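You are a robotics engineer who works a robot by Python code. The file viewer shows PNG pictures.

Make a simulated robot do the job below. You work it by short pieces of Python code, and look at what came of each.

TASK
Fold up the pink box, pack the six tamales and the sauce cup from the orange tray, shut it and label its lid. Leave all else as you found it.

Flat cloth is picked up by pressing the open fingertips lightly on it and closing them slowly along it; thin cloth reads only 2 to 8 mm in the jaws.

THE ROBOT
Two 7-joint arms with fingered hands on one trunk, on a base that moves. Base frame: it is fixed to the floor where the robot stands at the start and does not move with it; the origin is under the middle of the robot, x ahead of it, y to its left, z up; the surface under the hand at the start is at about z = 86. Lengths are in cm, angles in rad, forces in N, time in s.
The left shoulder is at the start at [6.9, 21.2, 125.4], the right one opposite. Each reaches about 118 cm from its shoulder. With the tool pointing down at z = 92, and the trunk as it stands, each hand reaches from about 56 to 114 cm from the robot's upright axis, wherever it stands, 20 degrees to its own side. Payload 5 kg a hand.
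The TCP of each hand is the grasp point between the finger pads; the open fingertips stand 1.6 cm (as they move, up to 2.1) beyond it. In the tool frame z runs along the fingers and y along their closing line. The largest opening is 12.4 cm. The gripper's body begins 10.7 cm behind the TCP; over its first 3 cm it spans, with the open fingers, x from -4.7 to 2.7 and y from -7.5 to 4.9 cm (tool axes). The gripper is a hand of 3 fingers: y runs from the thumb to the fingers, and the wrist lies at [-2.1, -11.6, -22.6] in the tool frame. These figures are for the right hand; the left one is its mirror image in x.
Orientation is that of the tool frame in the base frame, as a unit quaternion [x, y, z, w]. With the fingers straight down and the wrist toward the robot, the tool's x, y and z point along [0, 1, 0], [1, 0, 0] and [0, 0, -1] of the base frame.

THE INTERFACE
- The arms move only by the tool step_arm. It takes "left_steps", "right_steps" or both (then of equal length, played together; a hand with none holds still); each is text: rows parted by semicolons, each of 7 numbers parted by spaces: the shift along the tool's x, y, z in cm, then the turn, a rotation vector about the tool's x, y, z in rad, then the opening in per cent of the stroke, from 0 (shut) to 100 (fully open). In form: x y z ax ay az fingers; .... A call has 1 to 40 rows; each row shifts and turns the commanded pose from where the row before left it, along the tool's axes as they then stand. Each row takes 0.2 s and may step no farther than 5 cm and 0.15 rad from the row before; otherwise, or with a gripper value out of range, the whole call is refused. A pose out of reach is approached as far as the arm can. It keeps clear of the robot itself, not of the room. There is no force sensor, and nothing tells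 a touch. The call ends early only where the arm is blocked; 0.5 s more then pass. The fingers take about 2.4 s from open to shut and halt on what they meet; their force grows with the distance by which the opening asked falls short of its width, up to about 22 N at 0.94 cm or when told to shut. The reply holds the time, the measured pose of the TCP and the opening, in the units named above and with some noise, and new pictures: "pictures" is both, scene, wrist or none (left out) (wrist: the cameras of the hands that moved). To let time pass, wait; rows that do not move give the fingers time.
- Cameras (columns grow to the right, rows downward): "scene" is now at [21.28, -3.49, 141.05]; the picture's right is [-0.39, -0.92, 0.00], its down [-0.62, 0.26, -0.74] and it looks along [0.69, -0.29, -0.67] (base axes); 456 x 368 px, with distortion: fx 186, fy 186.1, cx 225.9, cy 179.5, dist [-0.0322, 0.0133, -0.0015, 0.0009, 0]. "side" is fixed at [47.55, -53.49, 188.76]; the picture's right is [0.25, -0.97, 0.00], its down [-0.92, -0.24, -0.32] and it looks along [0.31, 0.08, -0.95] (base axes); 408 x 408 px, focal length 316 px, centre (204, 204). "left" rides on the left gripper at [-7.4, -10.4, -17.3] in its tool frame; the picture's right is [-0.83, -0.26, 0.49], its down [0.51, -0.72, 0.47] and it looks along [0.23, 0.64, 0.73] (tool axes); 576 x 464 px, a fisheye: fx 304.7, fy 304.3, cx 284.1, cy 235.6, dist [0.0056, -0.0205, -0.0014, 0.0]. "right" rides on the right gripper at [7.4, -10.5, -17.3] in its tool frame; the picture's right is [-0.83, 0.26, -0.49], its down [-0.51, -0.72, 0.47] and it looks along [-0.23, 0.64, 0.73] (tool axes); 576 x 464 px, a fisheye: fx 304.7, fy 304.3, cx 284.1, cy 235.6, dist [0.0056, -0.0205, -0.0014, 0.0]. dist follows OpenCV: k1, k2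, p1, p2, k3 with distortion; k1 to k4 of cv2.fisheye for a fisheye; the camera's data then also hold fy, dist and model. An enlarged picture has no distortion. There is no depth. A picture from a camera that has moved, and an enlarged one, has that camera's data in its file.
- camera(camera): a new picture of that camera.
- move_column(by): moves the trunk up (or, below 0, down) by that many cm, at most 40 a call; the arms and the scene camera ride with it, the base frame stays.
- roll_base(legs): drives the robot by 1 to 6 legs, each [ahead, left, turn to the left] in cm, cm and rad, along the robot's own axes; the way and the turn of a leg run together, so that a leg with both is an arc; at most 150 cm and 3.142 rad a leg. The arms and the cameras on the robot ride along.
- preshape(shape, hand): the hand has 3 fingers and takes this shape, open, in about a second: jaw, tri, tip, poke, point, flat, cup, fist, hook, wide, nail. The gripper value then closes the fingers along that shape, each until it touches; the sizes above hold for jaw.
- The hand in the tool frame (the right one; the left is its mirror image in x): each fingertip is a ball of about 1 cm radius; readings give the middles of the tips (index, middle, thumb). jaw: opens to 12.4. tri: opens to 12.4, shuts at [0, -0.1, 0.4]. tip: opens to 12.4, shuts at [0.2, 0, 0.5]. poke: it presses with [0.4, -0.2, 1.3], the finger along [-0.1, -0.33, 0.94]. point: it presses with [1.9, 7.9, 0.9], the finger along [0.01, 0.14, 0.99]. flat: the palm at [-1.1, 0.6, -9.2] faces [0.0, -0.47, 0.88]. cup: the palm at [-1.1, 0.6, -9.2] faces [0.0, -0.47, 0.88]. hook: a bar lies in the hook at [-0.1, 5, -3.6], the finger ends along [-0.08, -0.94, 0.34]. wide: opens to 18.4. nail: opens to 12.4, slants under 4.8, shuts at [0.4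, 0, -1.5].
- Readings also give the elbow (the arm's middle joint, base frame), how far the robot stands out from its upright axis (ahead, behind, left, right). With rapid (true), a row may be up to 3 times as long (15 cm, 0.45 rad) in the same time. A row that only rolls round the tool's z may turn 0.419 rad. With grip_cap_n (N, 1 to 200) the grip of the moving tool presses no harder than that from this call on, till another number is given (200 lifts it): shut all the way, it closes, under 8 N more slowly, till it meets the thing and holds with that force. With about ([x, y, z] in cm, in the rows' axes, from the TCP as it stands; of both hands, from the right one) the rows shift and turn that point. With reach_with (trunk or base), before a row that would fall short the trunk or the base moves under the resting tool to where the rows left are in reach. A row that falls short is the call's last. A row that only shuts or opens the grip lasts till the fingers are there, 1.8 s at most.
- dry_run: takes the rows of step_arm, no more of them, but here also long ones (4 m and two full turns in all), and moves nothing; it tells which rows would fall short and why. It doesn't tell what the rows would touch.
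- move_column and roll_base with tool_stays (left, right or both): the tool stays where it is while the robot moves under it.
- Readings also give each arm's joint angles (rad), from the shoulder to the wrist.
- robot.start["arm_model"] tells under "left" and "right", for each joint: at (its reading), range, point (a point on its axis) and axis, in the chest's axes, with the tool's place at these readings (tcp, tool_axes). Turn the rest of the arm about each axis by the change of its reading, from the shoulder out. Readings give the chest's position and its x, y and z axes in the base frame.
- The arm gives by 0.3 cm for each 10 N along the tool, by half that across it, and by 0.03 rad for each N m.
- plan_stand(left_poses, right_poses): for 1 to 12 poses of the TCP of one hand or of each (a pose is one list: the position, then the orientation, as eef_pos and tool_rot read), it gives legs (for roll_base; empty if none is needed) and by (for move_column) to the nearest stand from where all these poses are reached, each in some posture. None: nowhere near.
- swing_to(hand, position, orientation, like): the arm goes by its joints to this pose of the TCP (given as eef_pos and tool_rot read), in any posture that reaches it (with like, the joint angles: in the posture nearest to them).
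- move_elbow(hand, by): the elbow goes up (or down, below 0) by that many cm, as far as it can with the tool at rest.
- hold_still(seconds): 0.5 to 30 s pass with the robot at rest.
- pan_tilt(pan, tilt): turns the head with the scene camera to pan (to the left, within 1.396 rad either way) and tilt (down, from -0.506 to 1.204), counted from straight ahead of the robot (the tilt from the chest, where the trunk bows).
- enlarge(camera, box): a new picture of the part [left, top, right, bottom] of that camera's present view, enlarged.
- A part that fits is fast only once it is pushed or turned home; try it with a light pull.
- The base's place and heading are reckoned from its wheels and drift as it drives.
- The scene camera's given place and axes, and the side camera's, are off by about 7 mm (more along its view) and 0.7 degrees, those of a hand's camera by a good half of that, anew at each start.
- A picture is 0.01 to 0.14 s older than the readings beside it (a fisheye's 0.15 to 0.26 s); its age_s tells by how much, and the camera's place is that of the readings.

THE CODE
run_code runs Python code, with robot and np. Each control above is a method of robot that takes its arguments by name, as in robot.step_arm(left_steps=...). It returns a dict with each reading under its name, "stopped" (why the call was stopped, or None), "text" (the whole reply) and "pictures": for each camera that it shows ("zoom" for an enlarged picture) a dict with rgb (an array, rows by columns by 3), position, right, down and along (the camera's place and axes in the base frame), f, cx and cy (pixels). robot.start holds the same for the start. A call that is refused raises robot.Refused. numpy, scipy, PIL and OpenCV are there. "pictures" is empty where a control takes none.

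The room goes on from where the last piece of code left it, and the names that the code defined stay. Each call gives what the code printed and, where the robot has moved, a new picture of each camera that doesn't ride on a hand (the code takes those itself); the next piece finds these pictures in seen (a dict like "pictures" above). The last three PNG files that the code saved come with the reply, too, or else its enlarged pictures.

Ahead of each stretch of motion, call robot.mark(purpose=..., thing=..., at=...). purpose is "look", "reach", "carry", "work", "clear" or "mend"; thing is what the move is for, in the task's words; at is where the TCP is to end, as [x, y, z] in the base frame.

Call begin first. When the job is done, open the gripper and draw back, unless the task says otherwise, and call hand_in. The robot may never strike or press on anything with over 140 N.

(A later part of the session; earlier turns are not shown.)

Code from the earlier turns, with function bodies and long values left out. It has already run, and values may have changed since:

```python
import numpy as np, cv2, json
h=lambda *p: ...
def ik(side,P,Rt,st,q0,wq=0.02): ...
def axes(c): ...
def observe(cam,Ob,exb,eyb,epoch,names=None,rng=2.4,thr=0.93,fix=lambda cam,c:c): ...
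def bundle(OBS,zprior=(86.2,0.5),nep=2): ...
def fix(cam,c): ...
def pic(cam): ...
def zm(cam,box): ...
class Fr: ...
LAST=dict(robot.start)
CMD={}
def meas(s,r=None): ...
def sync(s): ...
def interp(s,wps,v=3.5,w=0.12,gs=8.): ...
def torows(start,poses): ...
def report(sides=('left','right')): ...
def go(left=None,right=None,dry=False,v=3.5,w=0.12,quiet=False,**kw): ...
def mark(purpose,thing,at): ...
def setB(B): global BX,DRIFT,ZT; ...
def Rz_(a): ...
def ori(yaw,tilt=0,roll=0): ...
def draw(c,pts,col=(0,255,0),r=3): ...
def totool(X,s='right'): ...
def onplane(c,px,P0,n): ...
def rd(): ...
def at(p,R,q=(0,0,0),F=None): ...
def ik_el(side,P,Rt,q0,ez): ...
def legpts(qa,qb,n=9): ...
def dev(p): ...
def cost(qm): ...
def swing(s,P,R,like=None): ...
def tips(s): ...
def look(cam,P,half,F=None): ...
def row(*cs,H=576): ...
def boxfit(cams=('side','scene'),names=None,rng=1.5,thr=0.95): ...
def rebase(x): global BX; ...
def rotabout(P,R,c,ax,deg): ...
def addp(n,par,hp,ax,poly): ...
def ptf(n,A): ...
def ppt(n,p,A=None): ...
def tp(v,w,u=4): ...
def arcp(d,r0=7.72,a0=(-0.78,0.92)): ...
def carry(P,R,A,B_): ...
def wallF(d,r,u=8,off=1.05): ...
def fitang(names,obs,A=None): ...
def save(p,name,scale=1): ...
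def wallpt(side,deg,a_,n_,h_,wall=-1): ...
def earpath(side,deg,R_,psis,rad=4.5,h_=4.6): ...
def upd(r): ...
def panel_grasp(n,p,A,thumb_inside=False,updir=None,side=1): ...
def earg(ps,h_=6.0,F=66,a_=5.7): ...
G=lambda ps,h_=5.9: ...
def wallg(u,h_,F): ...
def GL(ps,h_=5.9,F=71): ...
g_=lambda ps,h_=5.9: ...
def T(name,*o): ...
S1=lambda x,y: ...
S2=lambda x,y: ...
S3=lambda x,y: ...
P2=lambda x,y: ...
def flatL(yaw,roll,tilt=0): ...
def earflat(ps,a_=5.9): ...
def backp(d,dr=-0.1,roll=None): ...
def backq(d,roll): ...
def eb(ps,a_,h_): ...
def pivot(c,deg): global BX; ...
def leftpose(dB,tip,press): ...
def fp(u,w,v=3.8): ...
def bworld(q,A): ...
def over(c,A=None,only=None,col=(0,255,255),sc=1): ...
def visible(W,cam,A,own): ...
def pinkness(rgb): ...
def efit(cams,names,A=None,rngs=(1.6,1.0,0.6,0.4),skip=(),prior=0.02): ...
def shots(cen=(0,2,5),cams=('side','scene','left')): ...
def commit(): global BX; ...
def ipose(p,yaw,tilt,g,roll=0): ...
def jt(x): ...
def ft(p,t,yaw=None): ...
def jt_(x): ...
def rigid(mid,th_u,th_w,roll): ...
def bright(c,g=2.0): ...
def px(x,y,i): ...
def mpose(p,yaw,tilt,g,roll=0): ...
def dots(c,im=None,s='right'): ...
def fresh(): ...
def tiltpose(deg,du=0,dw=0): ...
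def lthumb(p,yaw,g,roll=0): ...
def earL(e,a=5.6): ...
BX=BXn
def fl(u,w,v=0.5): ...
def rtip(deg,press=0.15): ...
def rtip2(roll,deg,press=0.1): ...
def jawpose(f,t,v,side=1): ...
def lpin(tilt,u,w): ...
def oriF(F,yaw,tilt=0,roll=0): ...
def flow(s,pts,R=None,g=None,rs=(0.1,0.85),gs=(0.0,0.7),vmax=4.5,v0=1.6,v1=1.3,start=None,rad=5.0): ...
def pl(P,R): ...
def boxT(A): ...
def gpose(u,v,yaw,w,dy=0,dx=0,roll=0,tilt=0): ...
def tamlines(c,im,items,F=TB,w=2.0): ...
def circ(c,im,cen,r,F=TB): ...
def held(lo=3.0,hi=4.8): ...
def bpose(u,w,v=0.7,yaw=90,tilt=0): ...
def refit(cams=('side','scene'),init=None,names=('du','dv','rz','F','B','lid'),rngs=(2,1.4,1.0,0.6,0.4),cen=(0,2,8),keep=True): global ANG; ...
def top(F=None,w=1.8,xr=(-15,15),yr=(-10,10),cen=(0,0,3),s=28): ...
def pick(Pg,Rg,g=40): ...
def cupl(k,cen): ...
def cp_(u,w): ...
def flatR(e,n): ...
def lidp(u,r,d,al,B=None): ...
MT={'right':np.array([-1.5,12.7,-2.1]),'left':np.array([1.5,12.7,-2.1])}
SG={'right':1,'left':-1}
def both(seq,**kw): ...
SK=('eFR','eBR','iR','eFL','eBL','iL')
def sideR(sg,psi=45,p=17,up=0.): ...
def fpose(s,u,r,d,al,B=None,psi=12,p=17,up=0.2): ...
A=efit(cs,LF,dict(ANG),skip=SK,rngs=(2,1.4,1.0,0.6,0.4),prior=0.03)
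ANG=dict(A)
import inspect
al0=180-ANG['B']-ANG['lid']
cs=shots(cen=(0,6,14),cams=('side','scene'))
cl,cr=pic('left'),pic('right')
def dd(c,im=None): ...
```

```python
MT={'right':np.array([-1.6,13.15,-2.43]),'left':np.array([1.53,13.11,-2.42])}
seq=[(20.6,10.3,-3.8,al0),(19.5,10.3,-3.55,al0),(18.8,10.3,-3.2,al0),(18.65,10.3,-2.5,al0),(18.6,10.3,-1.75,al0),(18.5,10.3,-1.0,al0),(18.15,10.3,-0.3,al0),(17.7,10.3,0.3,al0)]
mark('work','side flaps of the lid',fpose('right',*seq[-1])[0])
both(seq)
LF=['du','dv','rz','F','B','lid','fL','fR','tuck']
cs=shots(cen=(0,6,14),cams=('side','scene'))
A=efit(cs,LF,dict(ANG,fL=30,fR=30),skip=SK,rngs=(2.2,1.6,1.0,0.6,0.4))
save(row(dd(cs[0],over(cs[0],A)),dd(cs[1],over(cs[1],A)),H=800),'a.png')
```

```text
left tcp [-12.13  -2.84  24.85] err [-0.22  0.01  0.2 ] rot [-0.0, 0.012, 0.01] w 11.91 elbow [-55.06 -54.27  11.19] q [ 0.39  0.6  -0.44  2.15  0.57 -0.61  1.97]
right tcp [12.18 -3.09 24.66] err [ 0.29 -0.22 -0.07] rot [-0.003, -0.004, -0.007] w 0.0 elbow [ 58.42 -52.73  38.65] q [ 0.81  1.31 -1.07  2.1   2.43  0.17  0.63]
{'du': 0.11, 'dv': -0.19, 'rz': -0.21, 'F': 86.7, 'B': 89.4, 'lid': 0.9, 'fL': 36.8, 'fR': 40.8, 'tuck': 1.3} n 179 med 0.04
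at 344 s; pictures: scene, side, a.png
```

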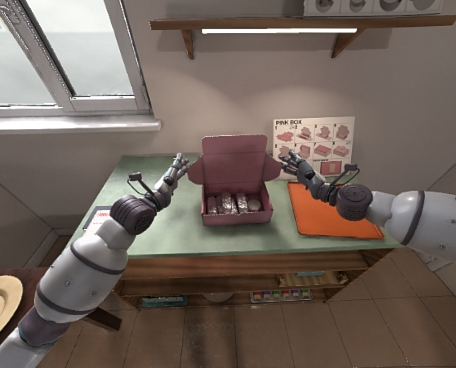

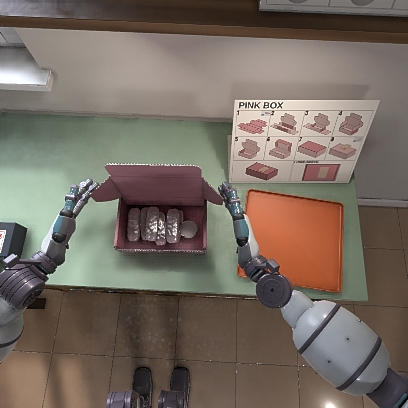

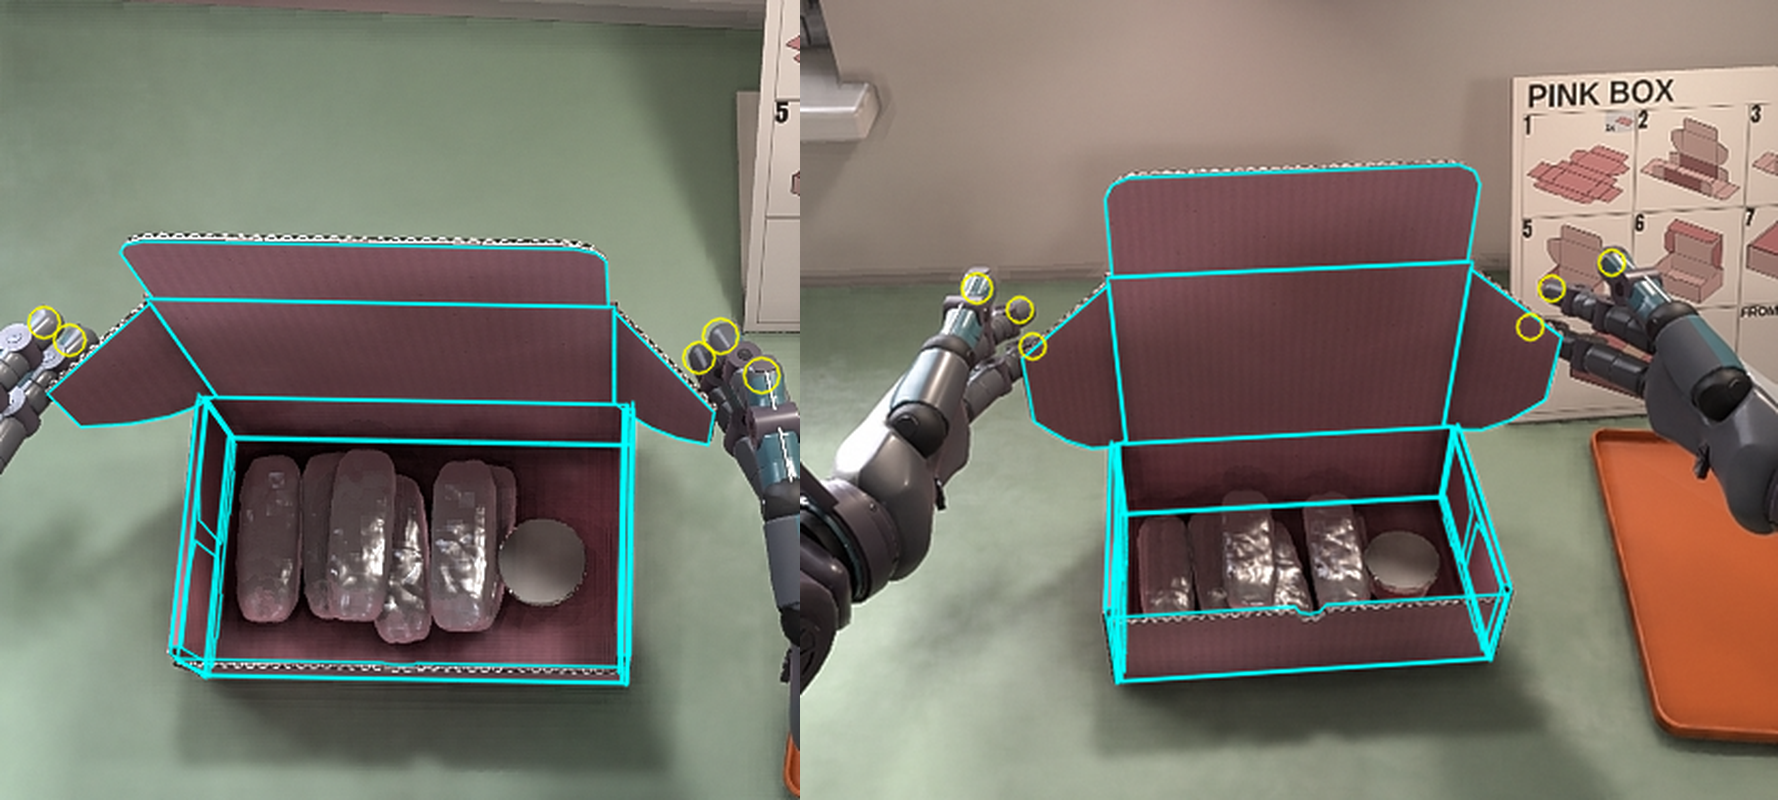

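```python
ANG=dict(A);commit()
seq=[(17.2,10.3,1.1,al0),(16.6,10.3,1.85,al0),(15.9,10.3,2.5,al0),(15.15,10.3,3.15,al0),(14.35,10.3,3.7,al0),(13.55,10.3,4.1,al0),(12.85,10.3,4.3,al0)]
mark('work','side flaps of the lid',fpose('right',*seq[-1])[0])
both(seq)
cs=shots(cen=(0,6,14),cams=('side','scene'))
A=efit(cs,LF,dict(ANG,fL=100,fR=100),skip=SK,rngs=(2.2,1.6,1.0,0.6,0.4))
save(row(dd(cs[0],over(cs[0],A)),dd(cs[1],over(cs[1],A)),H=800),'a.png')
```

```text
left tcp [-7.16 -6.7  24.59] err [-0.1  -0.02 -0.01] rot [-0.005, 0.006, 0.012] w 11.91 elbow [-50.04 -56.35   8.17] q [ 0.32  0.49 -0.46  2.24  0.43 -0.7   1.99]
right tcp [ 7.31 -6.6  24.71] err [0.26 0.09 0.03] rot [-0.009, -0.004, -0.008] w 0.0 elbow [ 58.28 -51.85  38.63] q [ 0.89  1.29 -1.21  2.22  2.56  0.32  0.47]
{'du': 0.04, 'dv': -0.66, 'rz': -0.59, 'F': 87.3, 'B': 94.2, 'lid': -3.9, 'fL': 101.4, 'fR': 102.4, 'tuck': 5.5} n 170 med 0.04
at 347 s; pictures: scene, side, a.png
```

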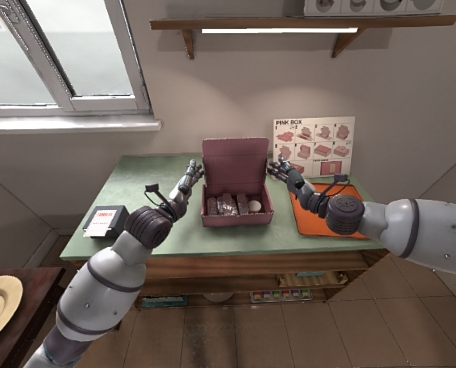

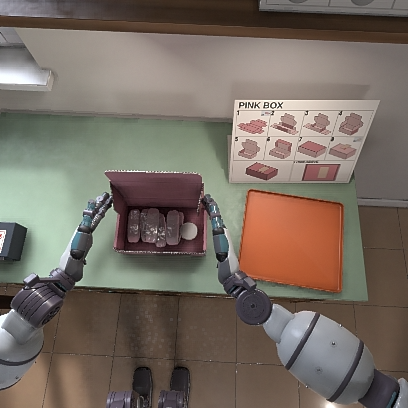

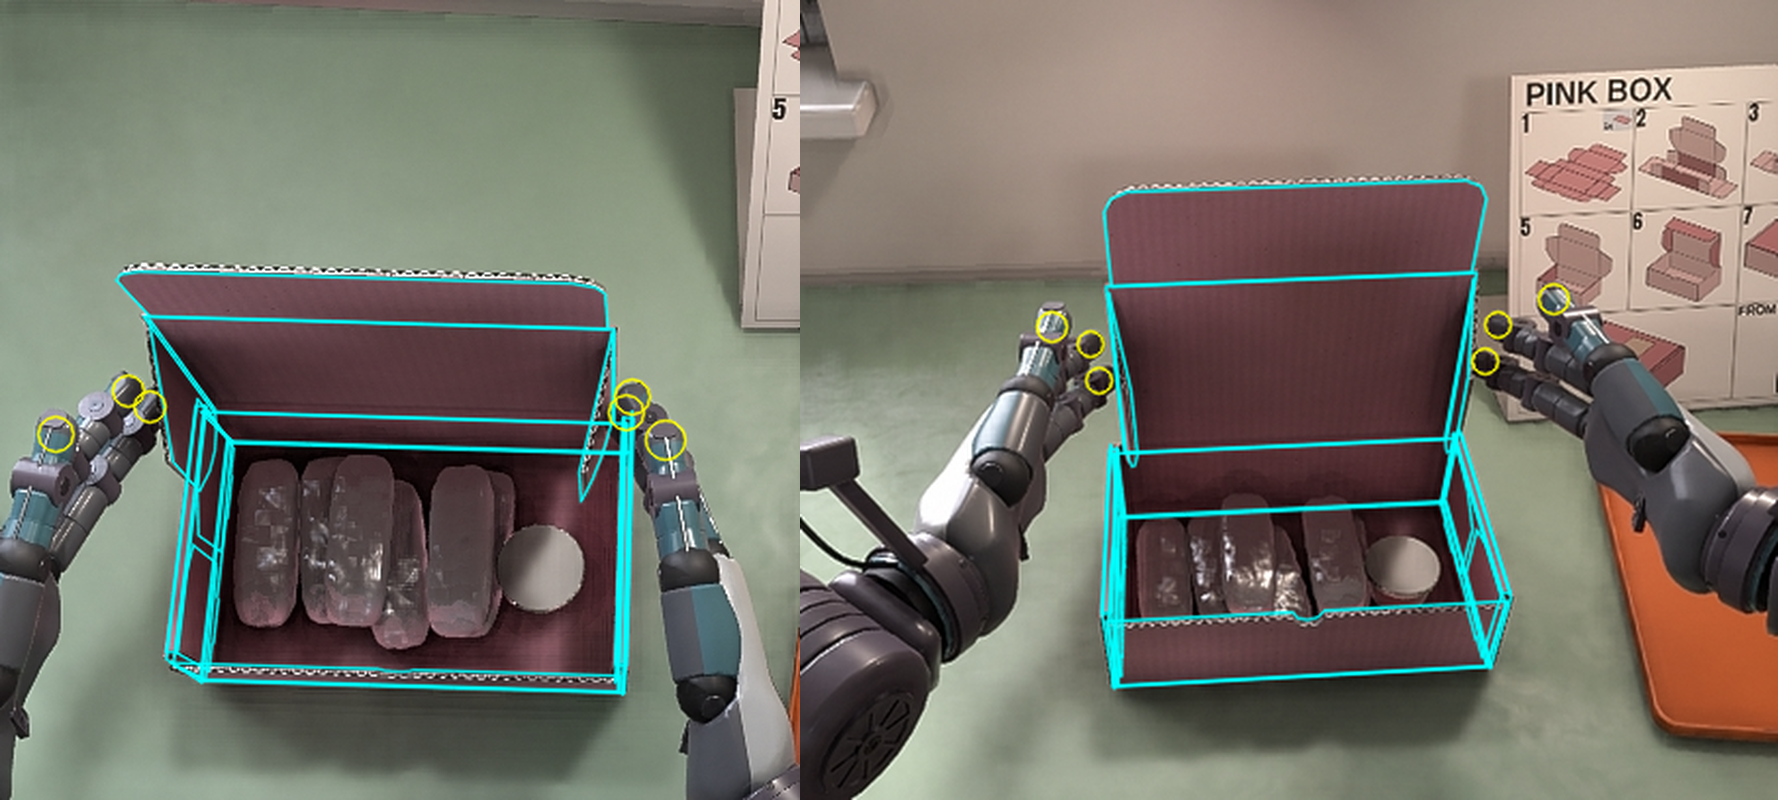

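```python
cl,cr=look('left',(0,4,12),200),look('right',(0,4,12),200)
A=efit(cs+[cl,cr],LF,A,skip=SK,rngs=(1.0,0.6,0.4))
A2=efit(cs,LF,dict(A,B=91,lid=0),skip=SK,rngs=(1.0,0.6,0.4))
save(row(over(cl,A),over(cr,A),H=800),'a.png')
def lidinv(p,A_=None):
    A_=A_ or ANG;B=np.radians(A_['B']);al=np.radians(180-A_['B']-A_['lid'])
    y=p[1]-A_.get('dv',0)-8.2-8.25*np.cos(B);z=p[2]-0.13-8.25*np.sin(B)
    return np.array([p[0]-A_.get('du',0),-y*np.cos(al)+z*np.sin(al),-y*np.sin(al)-z*np.cos(al)])
for s in ('left','right'): print(s,[lidinv(BX.inv(p),A).round(2) for p in tips(s)])
```

```text
{'du': 0.04, 'dv': -0.67, 'rz': -0.34, 'F': 87.1, 'B': 89.7, 'lid': 3.1, 'fL': 100.9, 'fR': 102.7, 'tuck': 2.7} n 287 med 0.05
{'du': 0.04, 'dv': -0.66, 'rz': -0.61, 'F': 87.3, 'B': 94.2, 'lid': -3.9, 'fL': 101.4, 'fR': 102.5, 'tuck': 5.4} n 170 med 0.04
left [array([-13.68,  13.76,   3.5 ]), array([-13.47,  10.36,   3.33]), array([-15.39,  18.81,   7.35])]
right [array([13.76, 13.82,  3.33]), array([13.47, 10.29,  3.21]), array([15.42, 19.  ,  7.23])]
at 347 s; pictures: a.png
```

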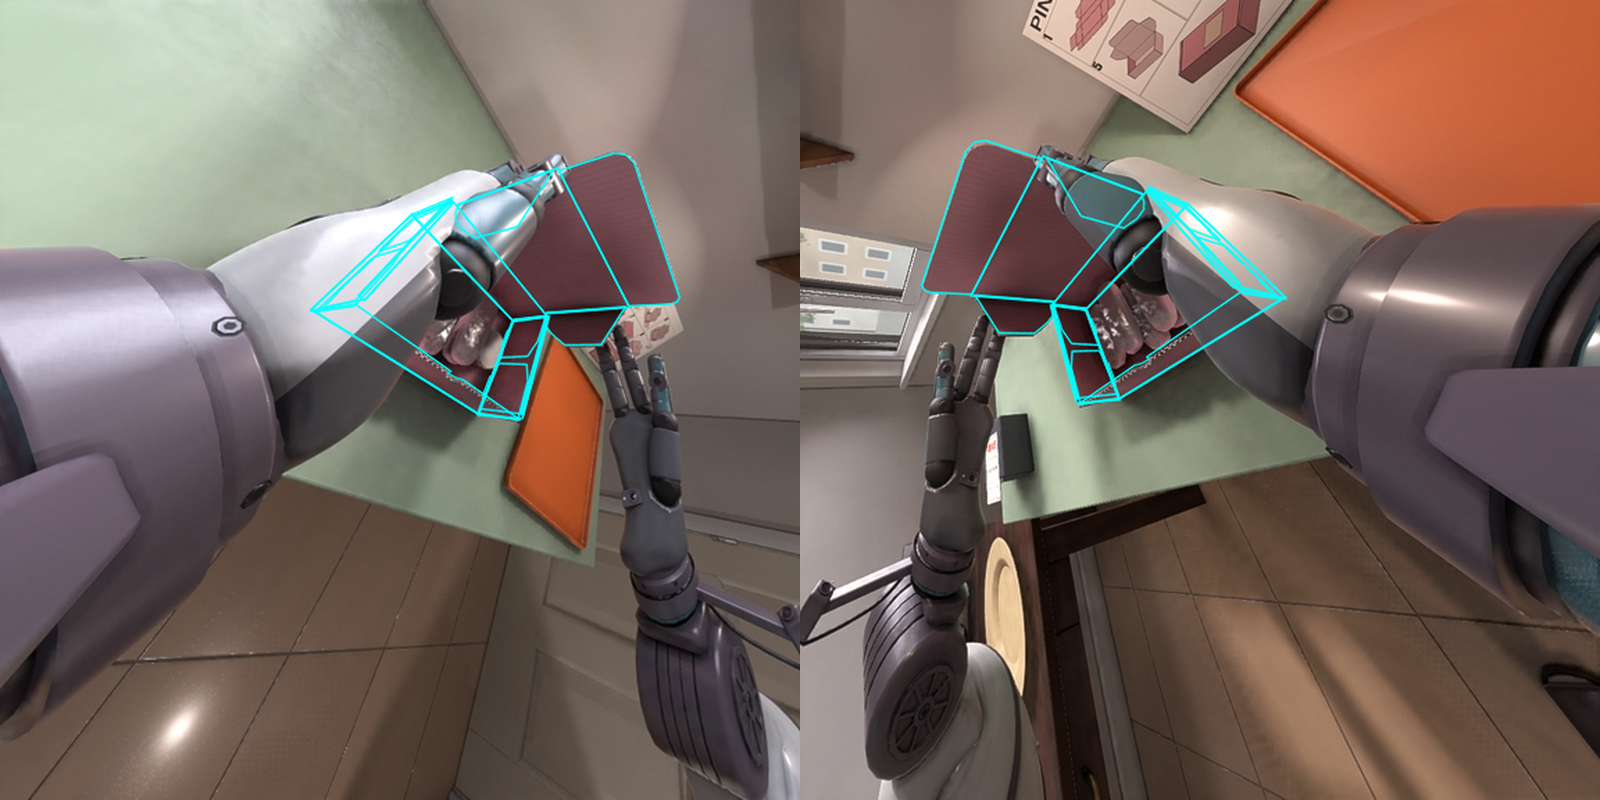

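```python
ANG=dict(A,B=91.0,lid=1.0,rz=-0.45);commit();al0=88.
for s in ('left','right'): print(s,lidinv(BX.inv(CMD[s][0]+CMD[s][1]@MT[s])).round(2))
seq=[(12.75,10.3,3.4,a) for a in np.linspace(84.5,45,10)]
both(seq,dry=True)
for s in ('left','right'):
    q=np.array(LAST[s+'_joint angles'])
    for a in seq[::3]:
        P,R,_=fpose(s,*a);q,e=ik(s,P,R,LAST,q);print(s,a[3].round(),q.round(2),round(e,2))
```

```text
left [-12.93  10.36   3.29]
right [12.77 10.36  3.08]
10 rows: every row is in reach
left fingertips at the last pose, as now bent (base frame): [[63.5, -22.9, 102.9], [64.0, -23.6, 99.6], [59.2, -22.3, 107.8]]
right fingertips at the last pose, as now bent (base frame): [[69.8, -49.0, 102.7], [69.8, -48.3, 99.5], [66.1, -51.7, 107.7]]
left 84.0 [ 0.23  0.33 -0.33  2.24  0.57 -0.77  1.71] 0.0
left 71.0 [ 0.17  0.33 -0.32  2.27  0.56 -0.75  1.69] 0.0
left 58.0 [ 0.11  0.33 -0.32  2.28  0.56 -0.71  1.66] 0.0
left 45.0 [ 0.06  0.34 -0.33  2.27  0.56 -0.66  1.63] 0.0
right 84.0 [ 1.22  1.31 -1.6   2.24  2.35  0.4   0.72] 0.01
right 71.0 [ 1.1   1.33 -1.53  2.26  2.3   0.42  0.73] 0.01
right 58.0 [ 0.96  1.33 -1.44  2.27  2.23  0.43  0.74] 0.01
right 45.0 [ 0.83  1.32 -1.36  2.26  2.16  0.44  0.77] 0.0
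at 347 s; pictures: scene, side
```

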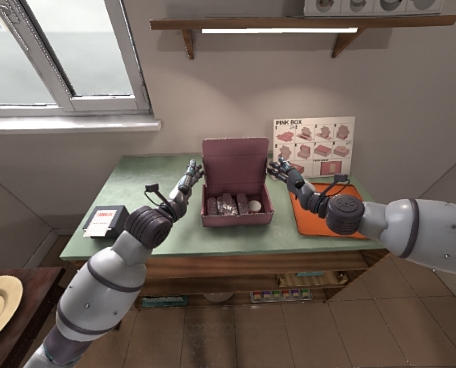

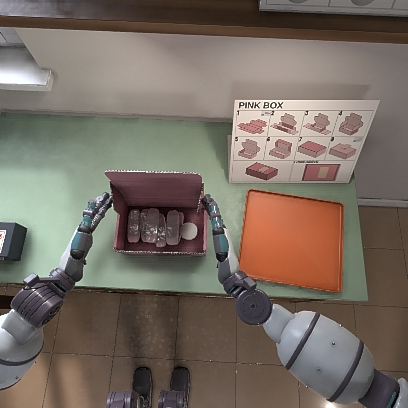

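```python
seq=[(12.7,r_,3.3,a) for a,r_ in zip(np.linspace(84.5,62,6),np.linspace(10.15,9.8,6))]
mark('work','lid of the pink box',fpose('right',*seq[-1])[0])
both(seq)
def lidfit(init,cams=('side','scene'),cen=(0,2,13),rngs=(2.2,1.6,1.0,0.6,0.4),names=None):
    global cs
    cs=[look(c,cen,{'side':80,'scene':70}.get(c,200)) for c in cams]
    A=efit(cs,names or LF,dict(ANG,**init),skip=SK,rngs=rngs)
    print('alpha',round(180-A['B']-A['lid'],1))
    save(row(*[dd(c,over(c,A)) if i<2 else over(c,A) for i,c in enumerate(cs[:2])],H=800),'a.png')
    if len(cs)>2: save(row(*[over(c,A) for c in cs[2:]],H=800),'b.png')
    return A
A=lidfit(dict(lid=24))
for s in ('left','right'): print(s,[lidinv(BX.inv(p),A).round(2) for p in tips(s)])
```

```text
left tcp [ -6.97 -10.23  21.56] err [-0.06 -0.25  0.1 ] rot [-0.002, 0.0, 0.006] w 11.91 elbow [-50.54 -60.91   7.79] q [ 0.21  0.51 -0.47  2.27  0.4  -0.62  1.98]
right tcp [  6.99 -10.19  21.5 ] err [ 0.09 -0.19 -0.04] rot [-0.005, -0.004, -0.004] w 0.0 elbow [ 58.74 -52.41  37.45] q [ 0.72  1.31 -1.16  2.26  2.36  0.37  0.59]
{'du': -0.01, 'dv': 0.04, 'rz': -0.15, 'F': 87.1, 'B': 140.7, 'lid': -63.0, 'fL': 100.1, 'fR': 101.6, 'tuck': 64.3} n 118 med 0.06
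alpha 102.3
left [array([-13.36,  12.85,   4.76]), array([-12.69,   9.61,   3.77]), array([-15.12,  16.7 ,   9.79])]
right [array([13.46, 12.81,  4.65]), array([12.81,  9.52,  3.73]), array([15.13, 16.78,  9.78])]
at 348 s; pictures: scene, side, a.png
```

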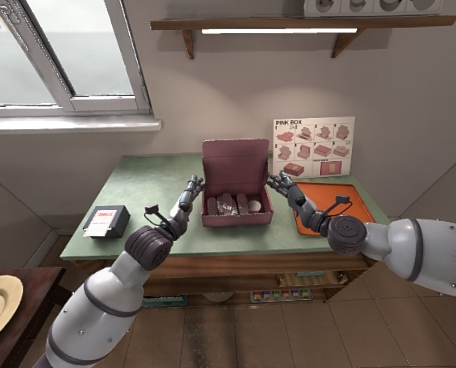

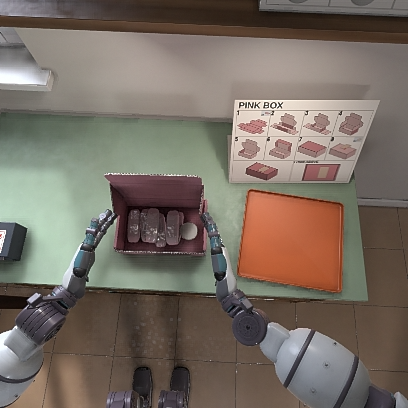

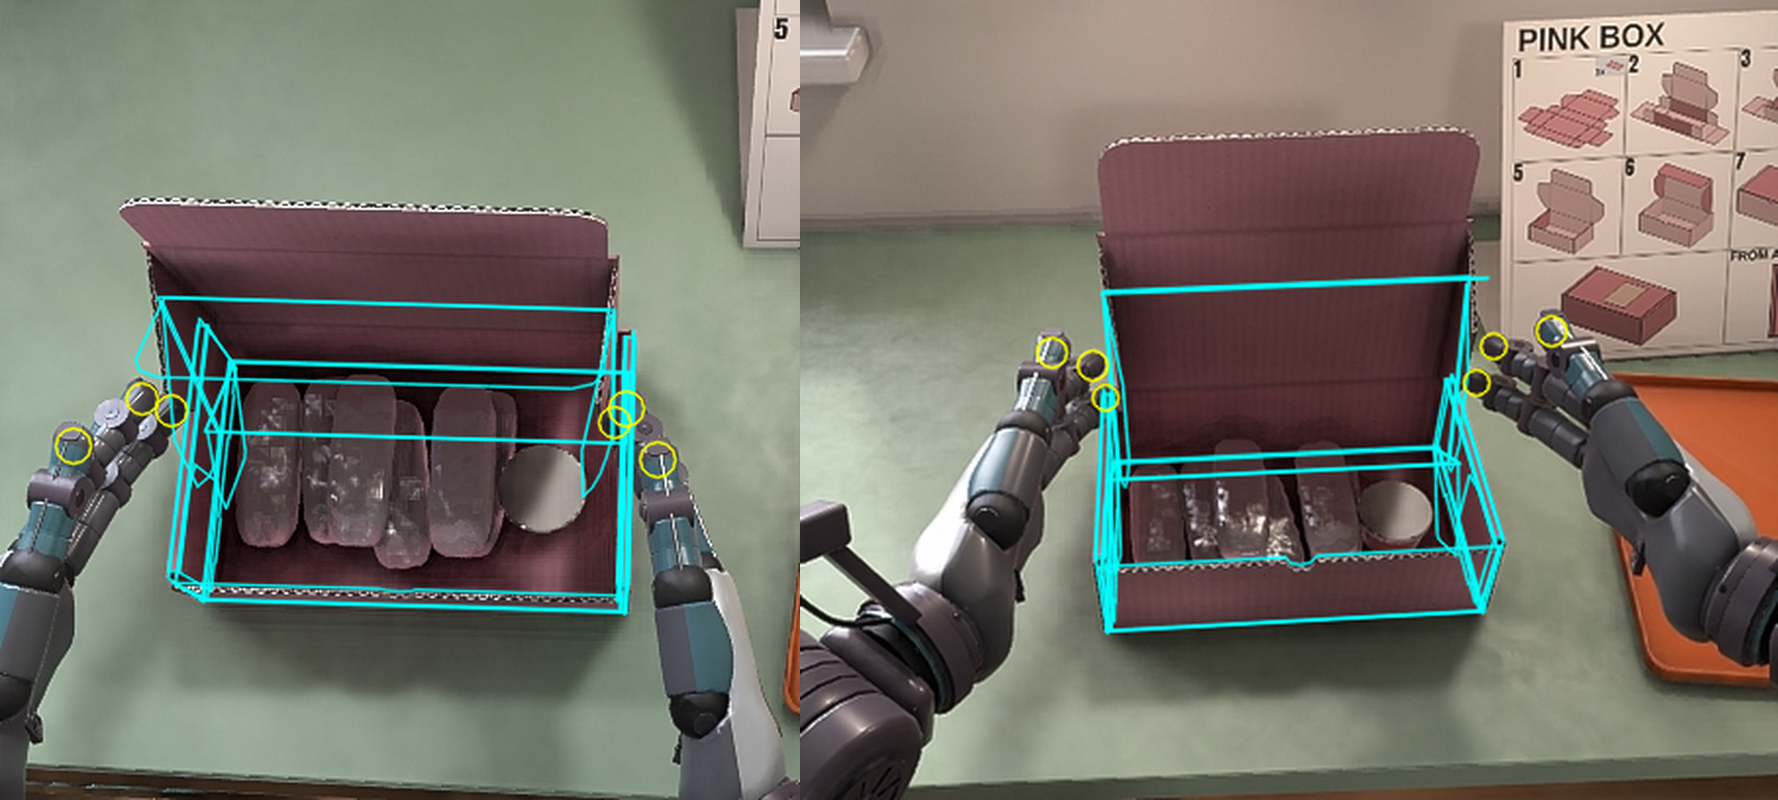

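```python
A=lidfit(dict(lid=4,fL=92,fR=92),cams=('side','scene','left','right'),cen=(0,3,13))
for s in ('left','right'): print(s,[lidinv(BX.inv(p),A).round(2) for p in tips(s)],[BX.inv(p).round(2) for p in tips(s)])
print(LAST['left_fingertips'],LAST['right_fingertips'])
```

```text
{'du': -0.02, 'dv': 0.0, 'rz': 0.07, 'F': 87.4, 'B': 86.8, 'lid': 9.9, 'fL': 98.6, 'fR': 97.5, 'tuck': -0.8} n 295 med 0.05
alpha 83.3
left [array([-13.35,  11.5 ,   7.45]), array([-12.67,   8.12,   7.56]), array([-15.11,  16.78,  10.96])] [array([-13.37,  -0.07,  18.92]), array([-12.69,   0.21,  15.55]), array([-15.13,  -4.17,  23.75])]
right [array([13.47, 11.43,  7.36]), array([12.83,  8.02,  7.55]), array([15.15, 16.85, 10.91])] [array([13.45,  0.02, 18.86]), array([12.81,  0.23, 15.45]), array([15.12, -4.14, 23.83])]
[[-1.59, 11.83, -2.97], [1.57, 13.05, -2.31], [-5.03, 7.0, -5.82]] [[1.61, 11.89, -3.02], [-1.6, 13.07, -2.4], [5.13, 6.93, -5.82]]
at 348 s; pictures: a.png, b.png
```

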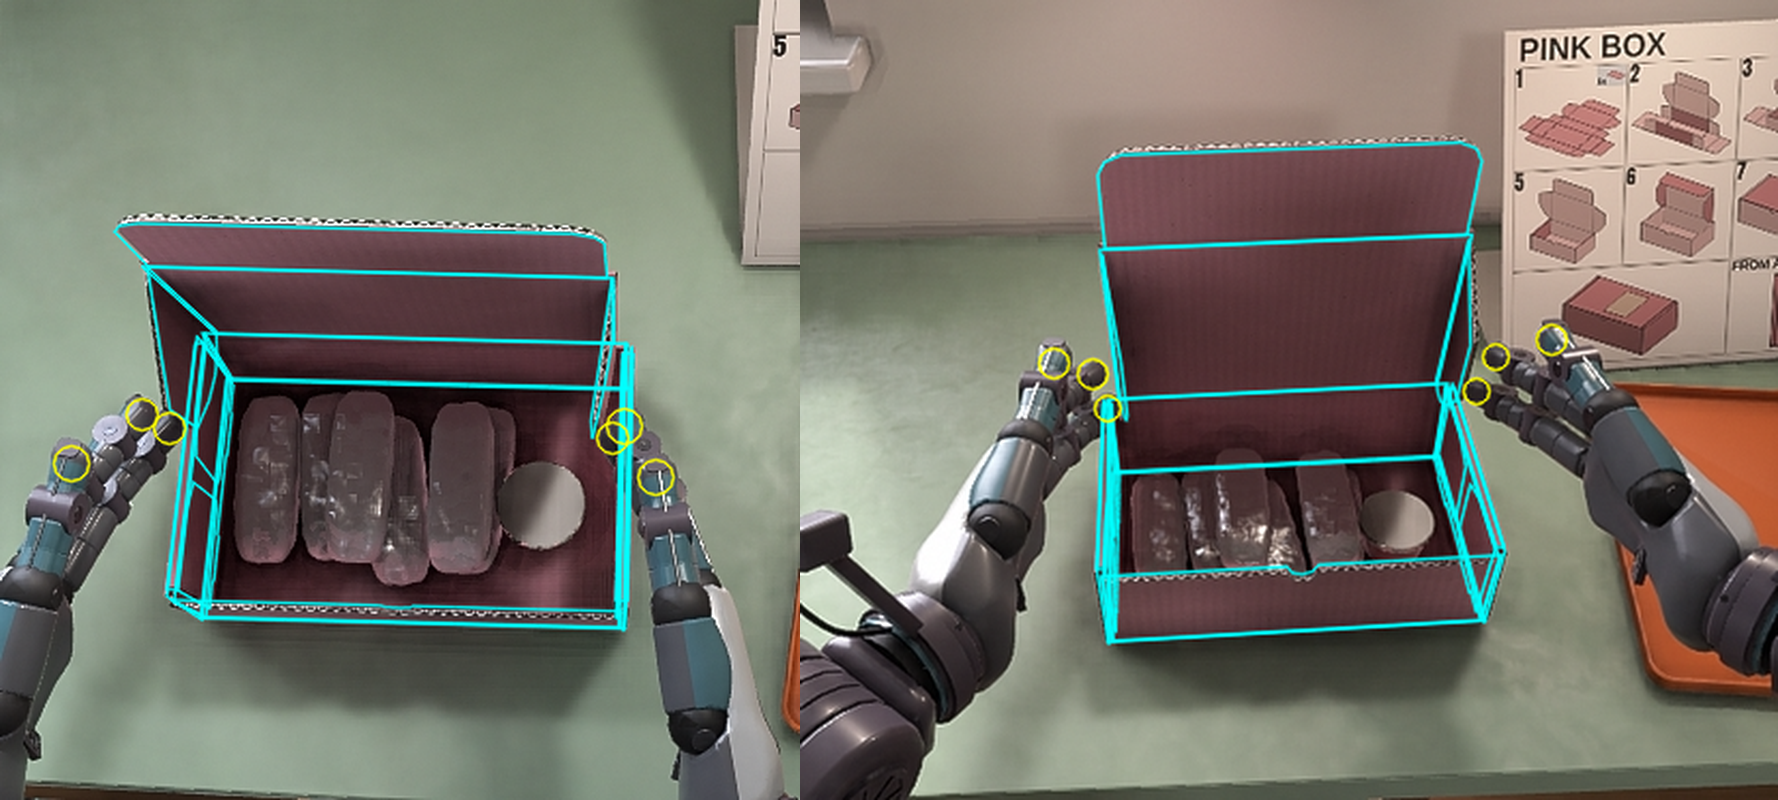

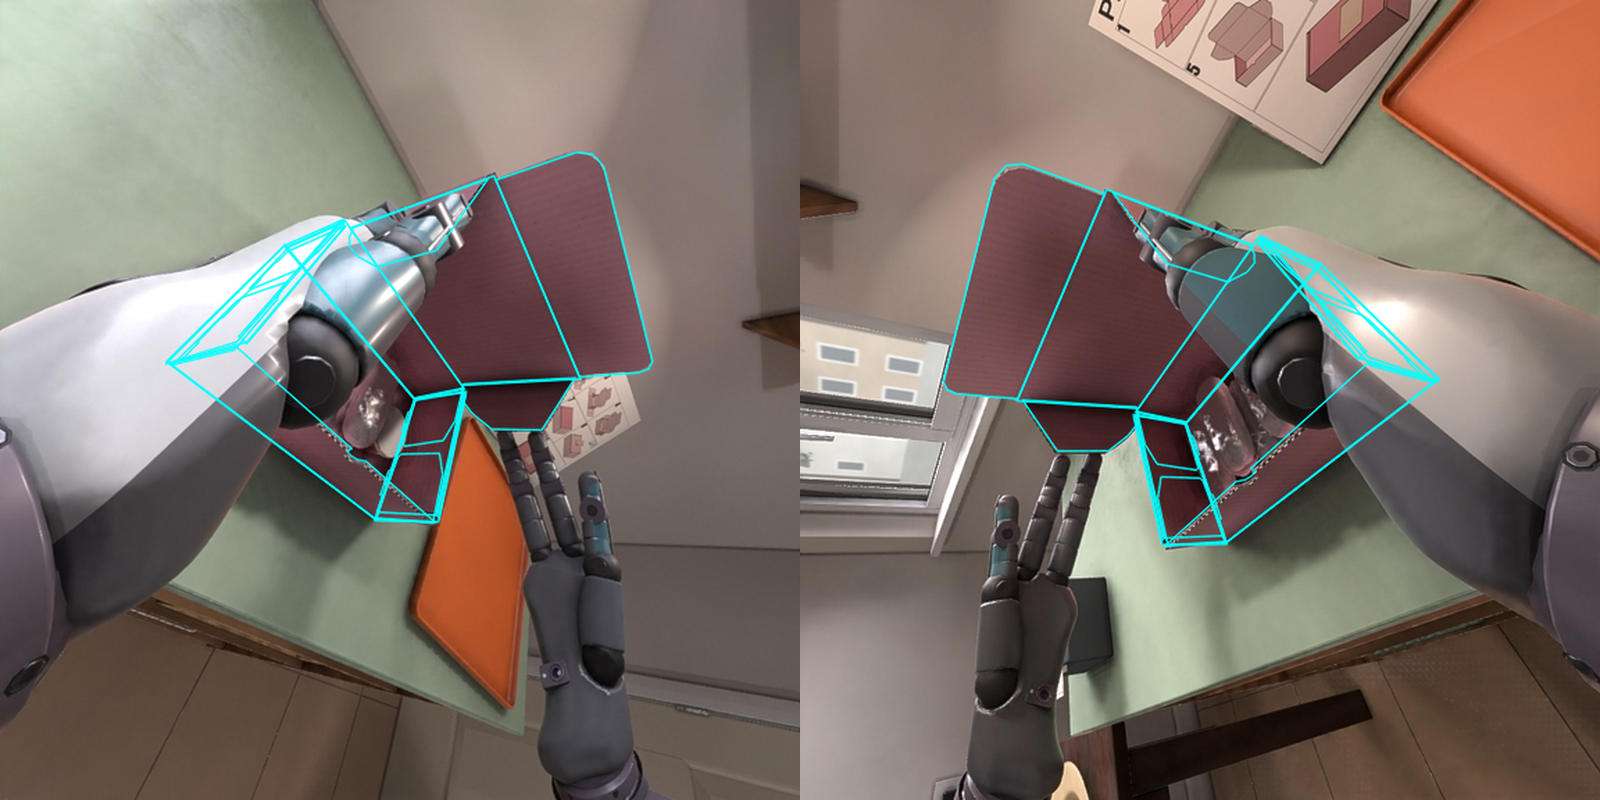

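```python
ANG=dict(A,B=90.,lid=6.);commit()
L=[(12.8,8.6,6.9,84),(12.85,9.1,6.2,84.5),(12.9,9.5,5.6,85),(12.9,9.8,5.2,86),(12.9,10,5.0,87),(12.9,10,5.0,87.5)]
Rr=[(12.85,8.6,6.9,84),(13.1,9.1,6.2,84.5),(13.7,9.5,5.6,85),(14.5,9.8,5.2,86),(15.4,10,4.9,87),(16.3,10,4.6,87.5)]
mark('mend','side flaps of the lid',fpose('right',*Rr[-1])[0])
go(left=[(*fpose('left',*a),1) for a in L],right=[(*fpose('right',*a),1) for a in Rr])
A=lidfit(dict(lid=2,fL=97,fR=72),cams=('side','scene','left','right'),cen=(0,3,13))
for s in ('left','right'): print(s,[lidinv(BX.inv(p),A).round(2) for p in tips(s)])
```

```text
left tcp [-7.02 -7.82 24.39] err [ 0.09 -0.06  0.26] rot [-0.002, -0.001, -0.001] w 11.91 elbow [-50.48 -57.46   8.05] q [ 0.29  0.5  -0.46  2.26  0.44 -0.68  1.98]
right tcp [10.46 -7.51 24.19] err [-0.03 -0.15 -0.04] rot [-0.007, -0.001, -0.001] w 0.0 elbow [ 59.52 -53.59  40.02] q [ 0.74  1.36 -1.09  2.22  2.35  0.27  0.68]
{'du': 0.03, 'dv': 0.12, 'rz': -0.05, 'F': 86.8, 'B': 84.0, 'lid': -0.0, 'fL': 95.5, 'fR': 80.7, 'tuck': 1.0} n 269 med 0.04
alpha 96.0
left [array([-13.38,  12.62,   8.16]), array([-12.76,   9.25,   7.67]), array([-15.18,  17.  ,  12.74])]
right [array([16.85, 12.42,  7.81]), array([16.22,  9.2 ,  7.21]), array([18.55, 16.93, 12.46])]
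at 350 s; pictures: scene, side, a.png, b.png
```

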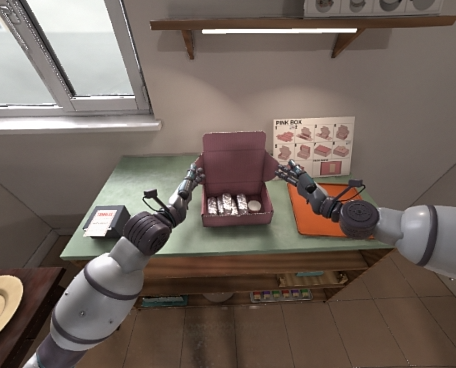

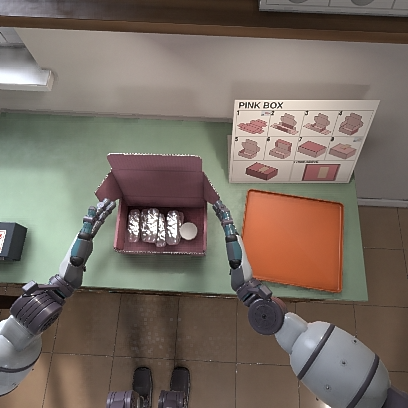

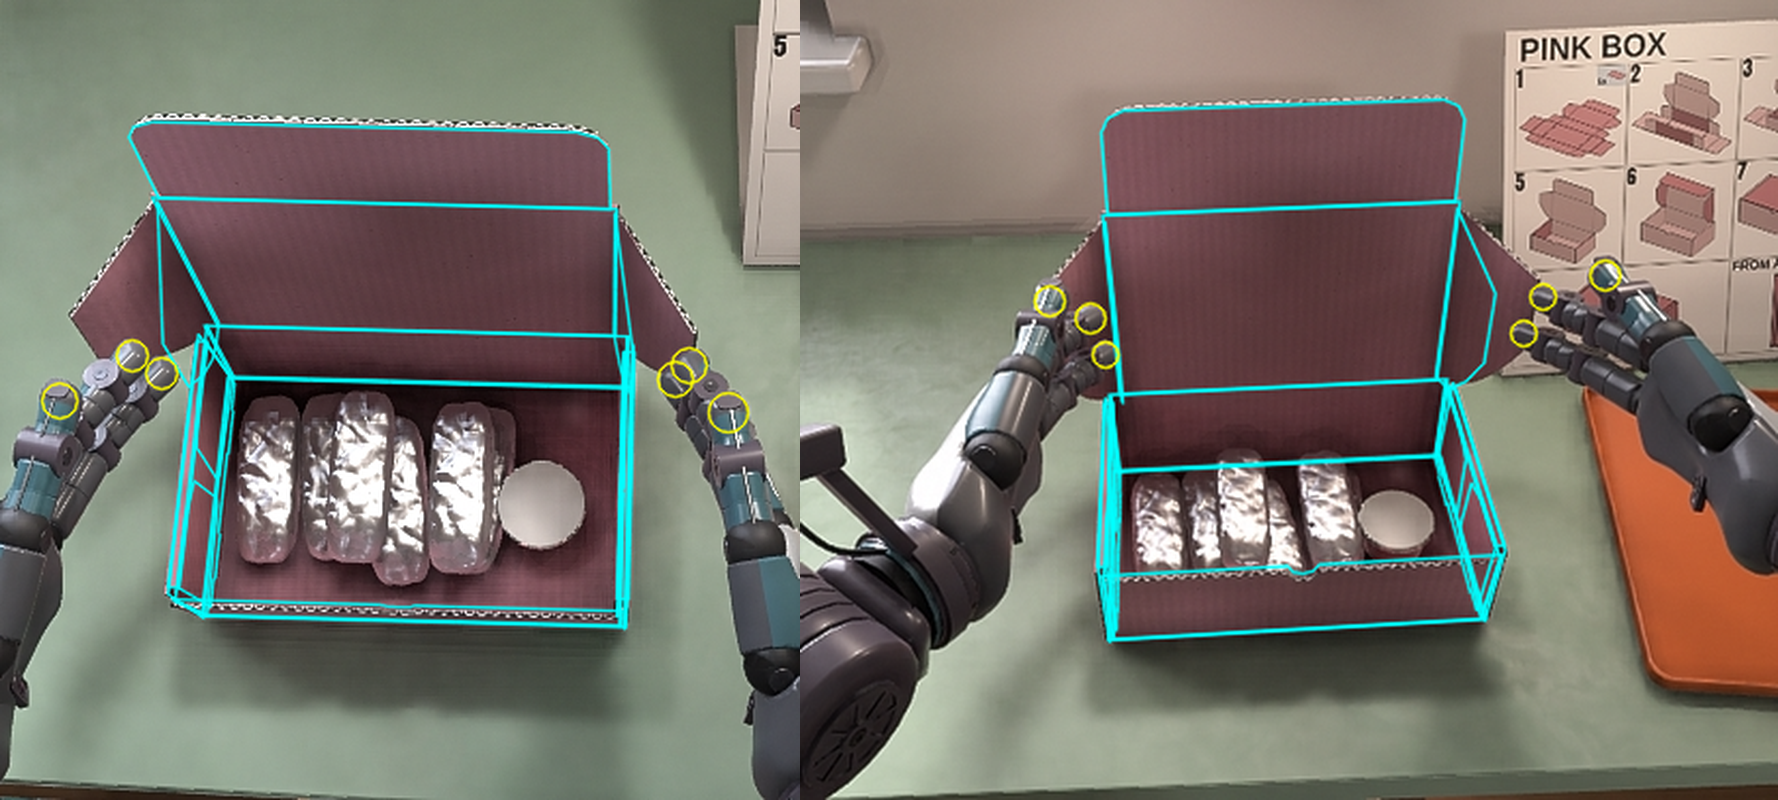

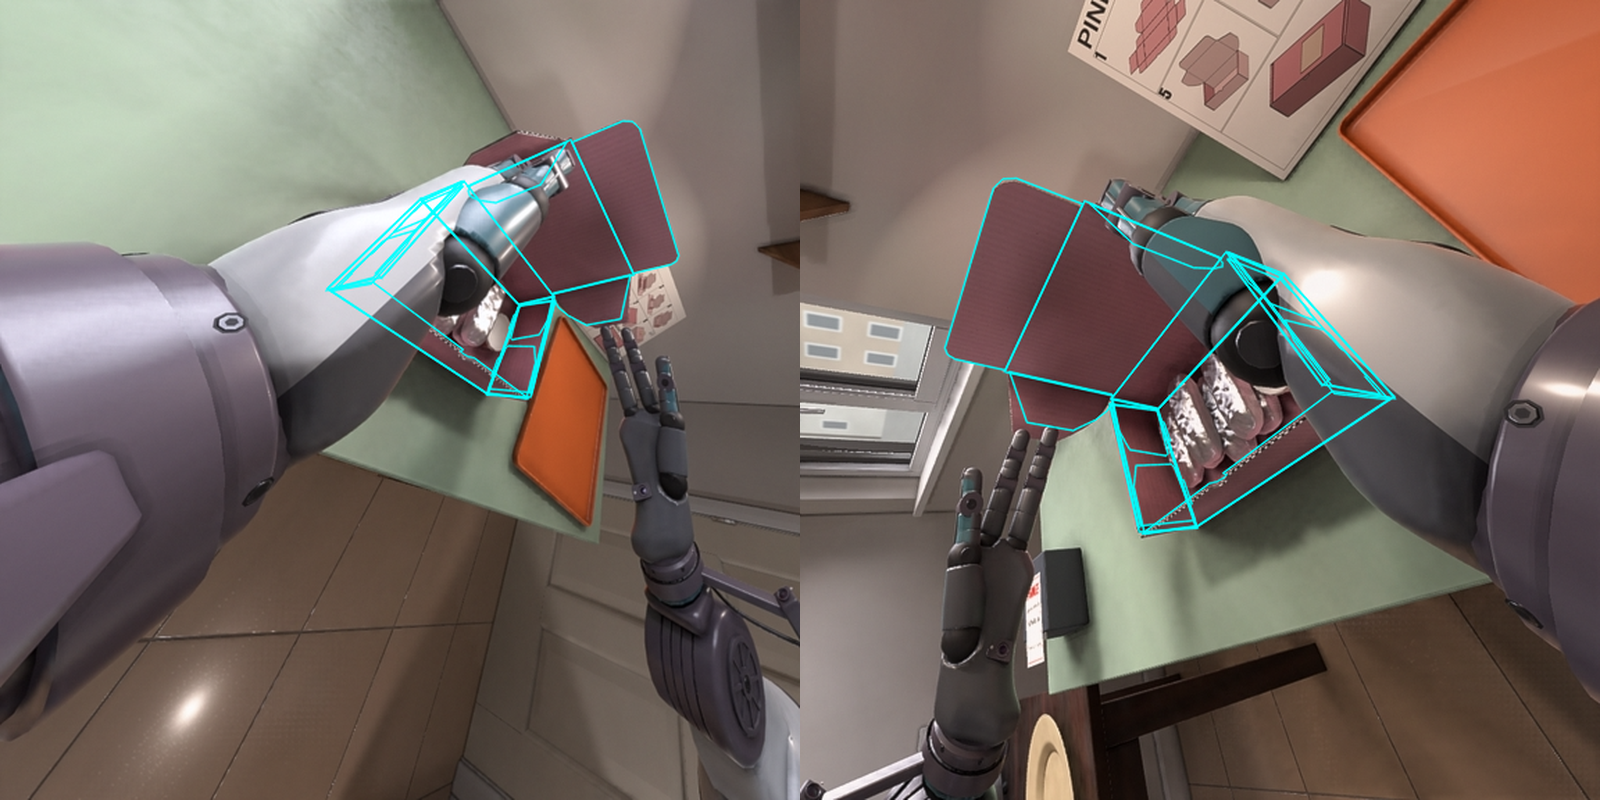

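```python
A=lidfit(dict(B=84,lid=0,fL=50,fR=50),cams=('side','scene','left','right'),cen=(0,3,13))
c=look('scene',(32,20,12),55);c2=look('side',(33,20,12),70)
cr=pic('right');print(cr['rgb'].shape)
save(row(c,c2,H=900),'c.png')
```

```text
{'du': 0.02, 'dv': 0.12, 'rz': -0.06, 'F': 86.8, 'B': 84.2, 'lid': -0.3, 'fL': 53.3, 'fR': 53.9, 'tuck': 1.0} n 297 med 0.04
alpha 96.1
(464, 576, 3)
at 350 s; pictures: a.png, b.png, c.png
```

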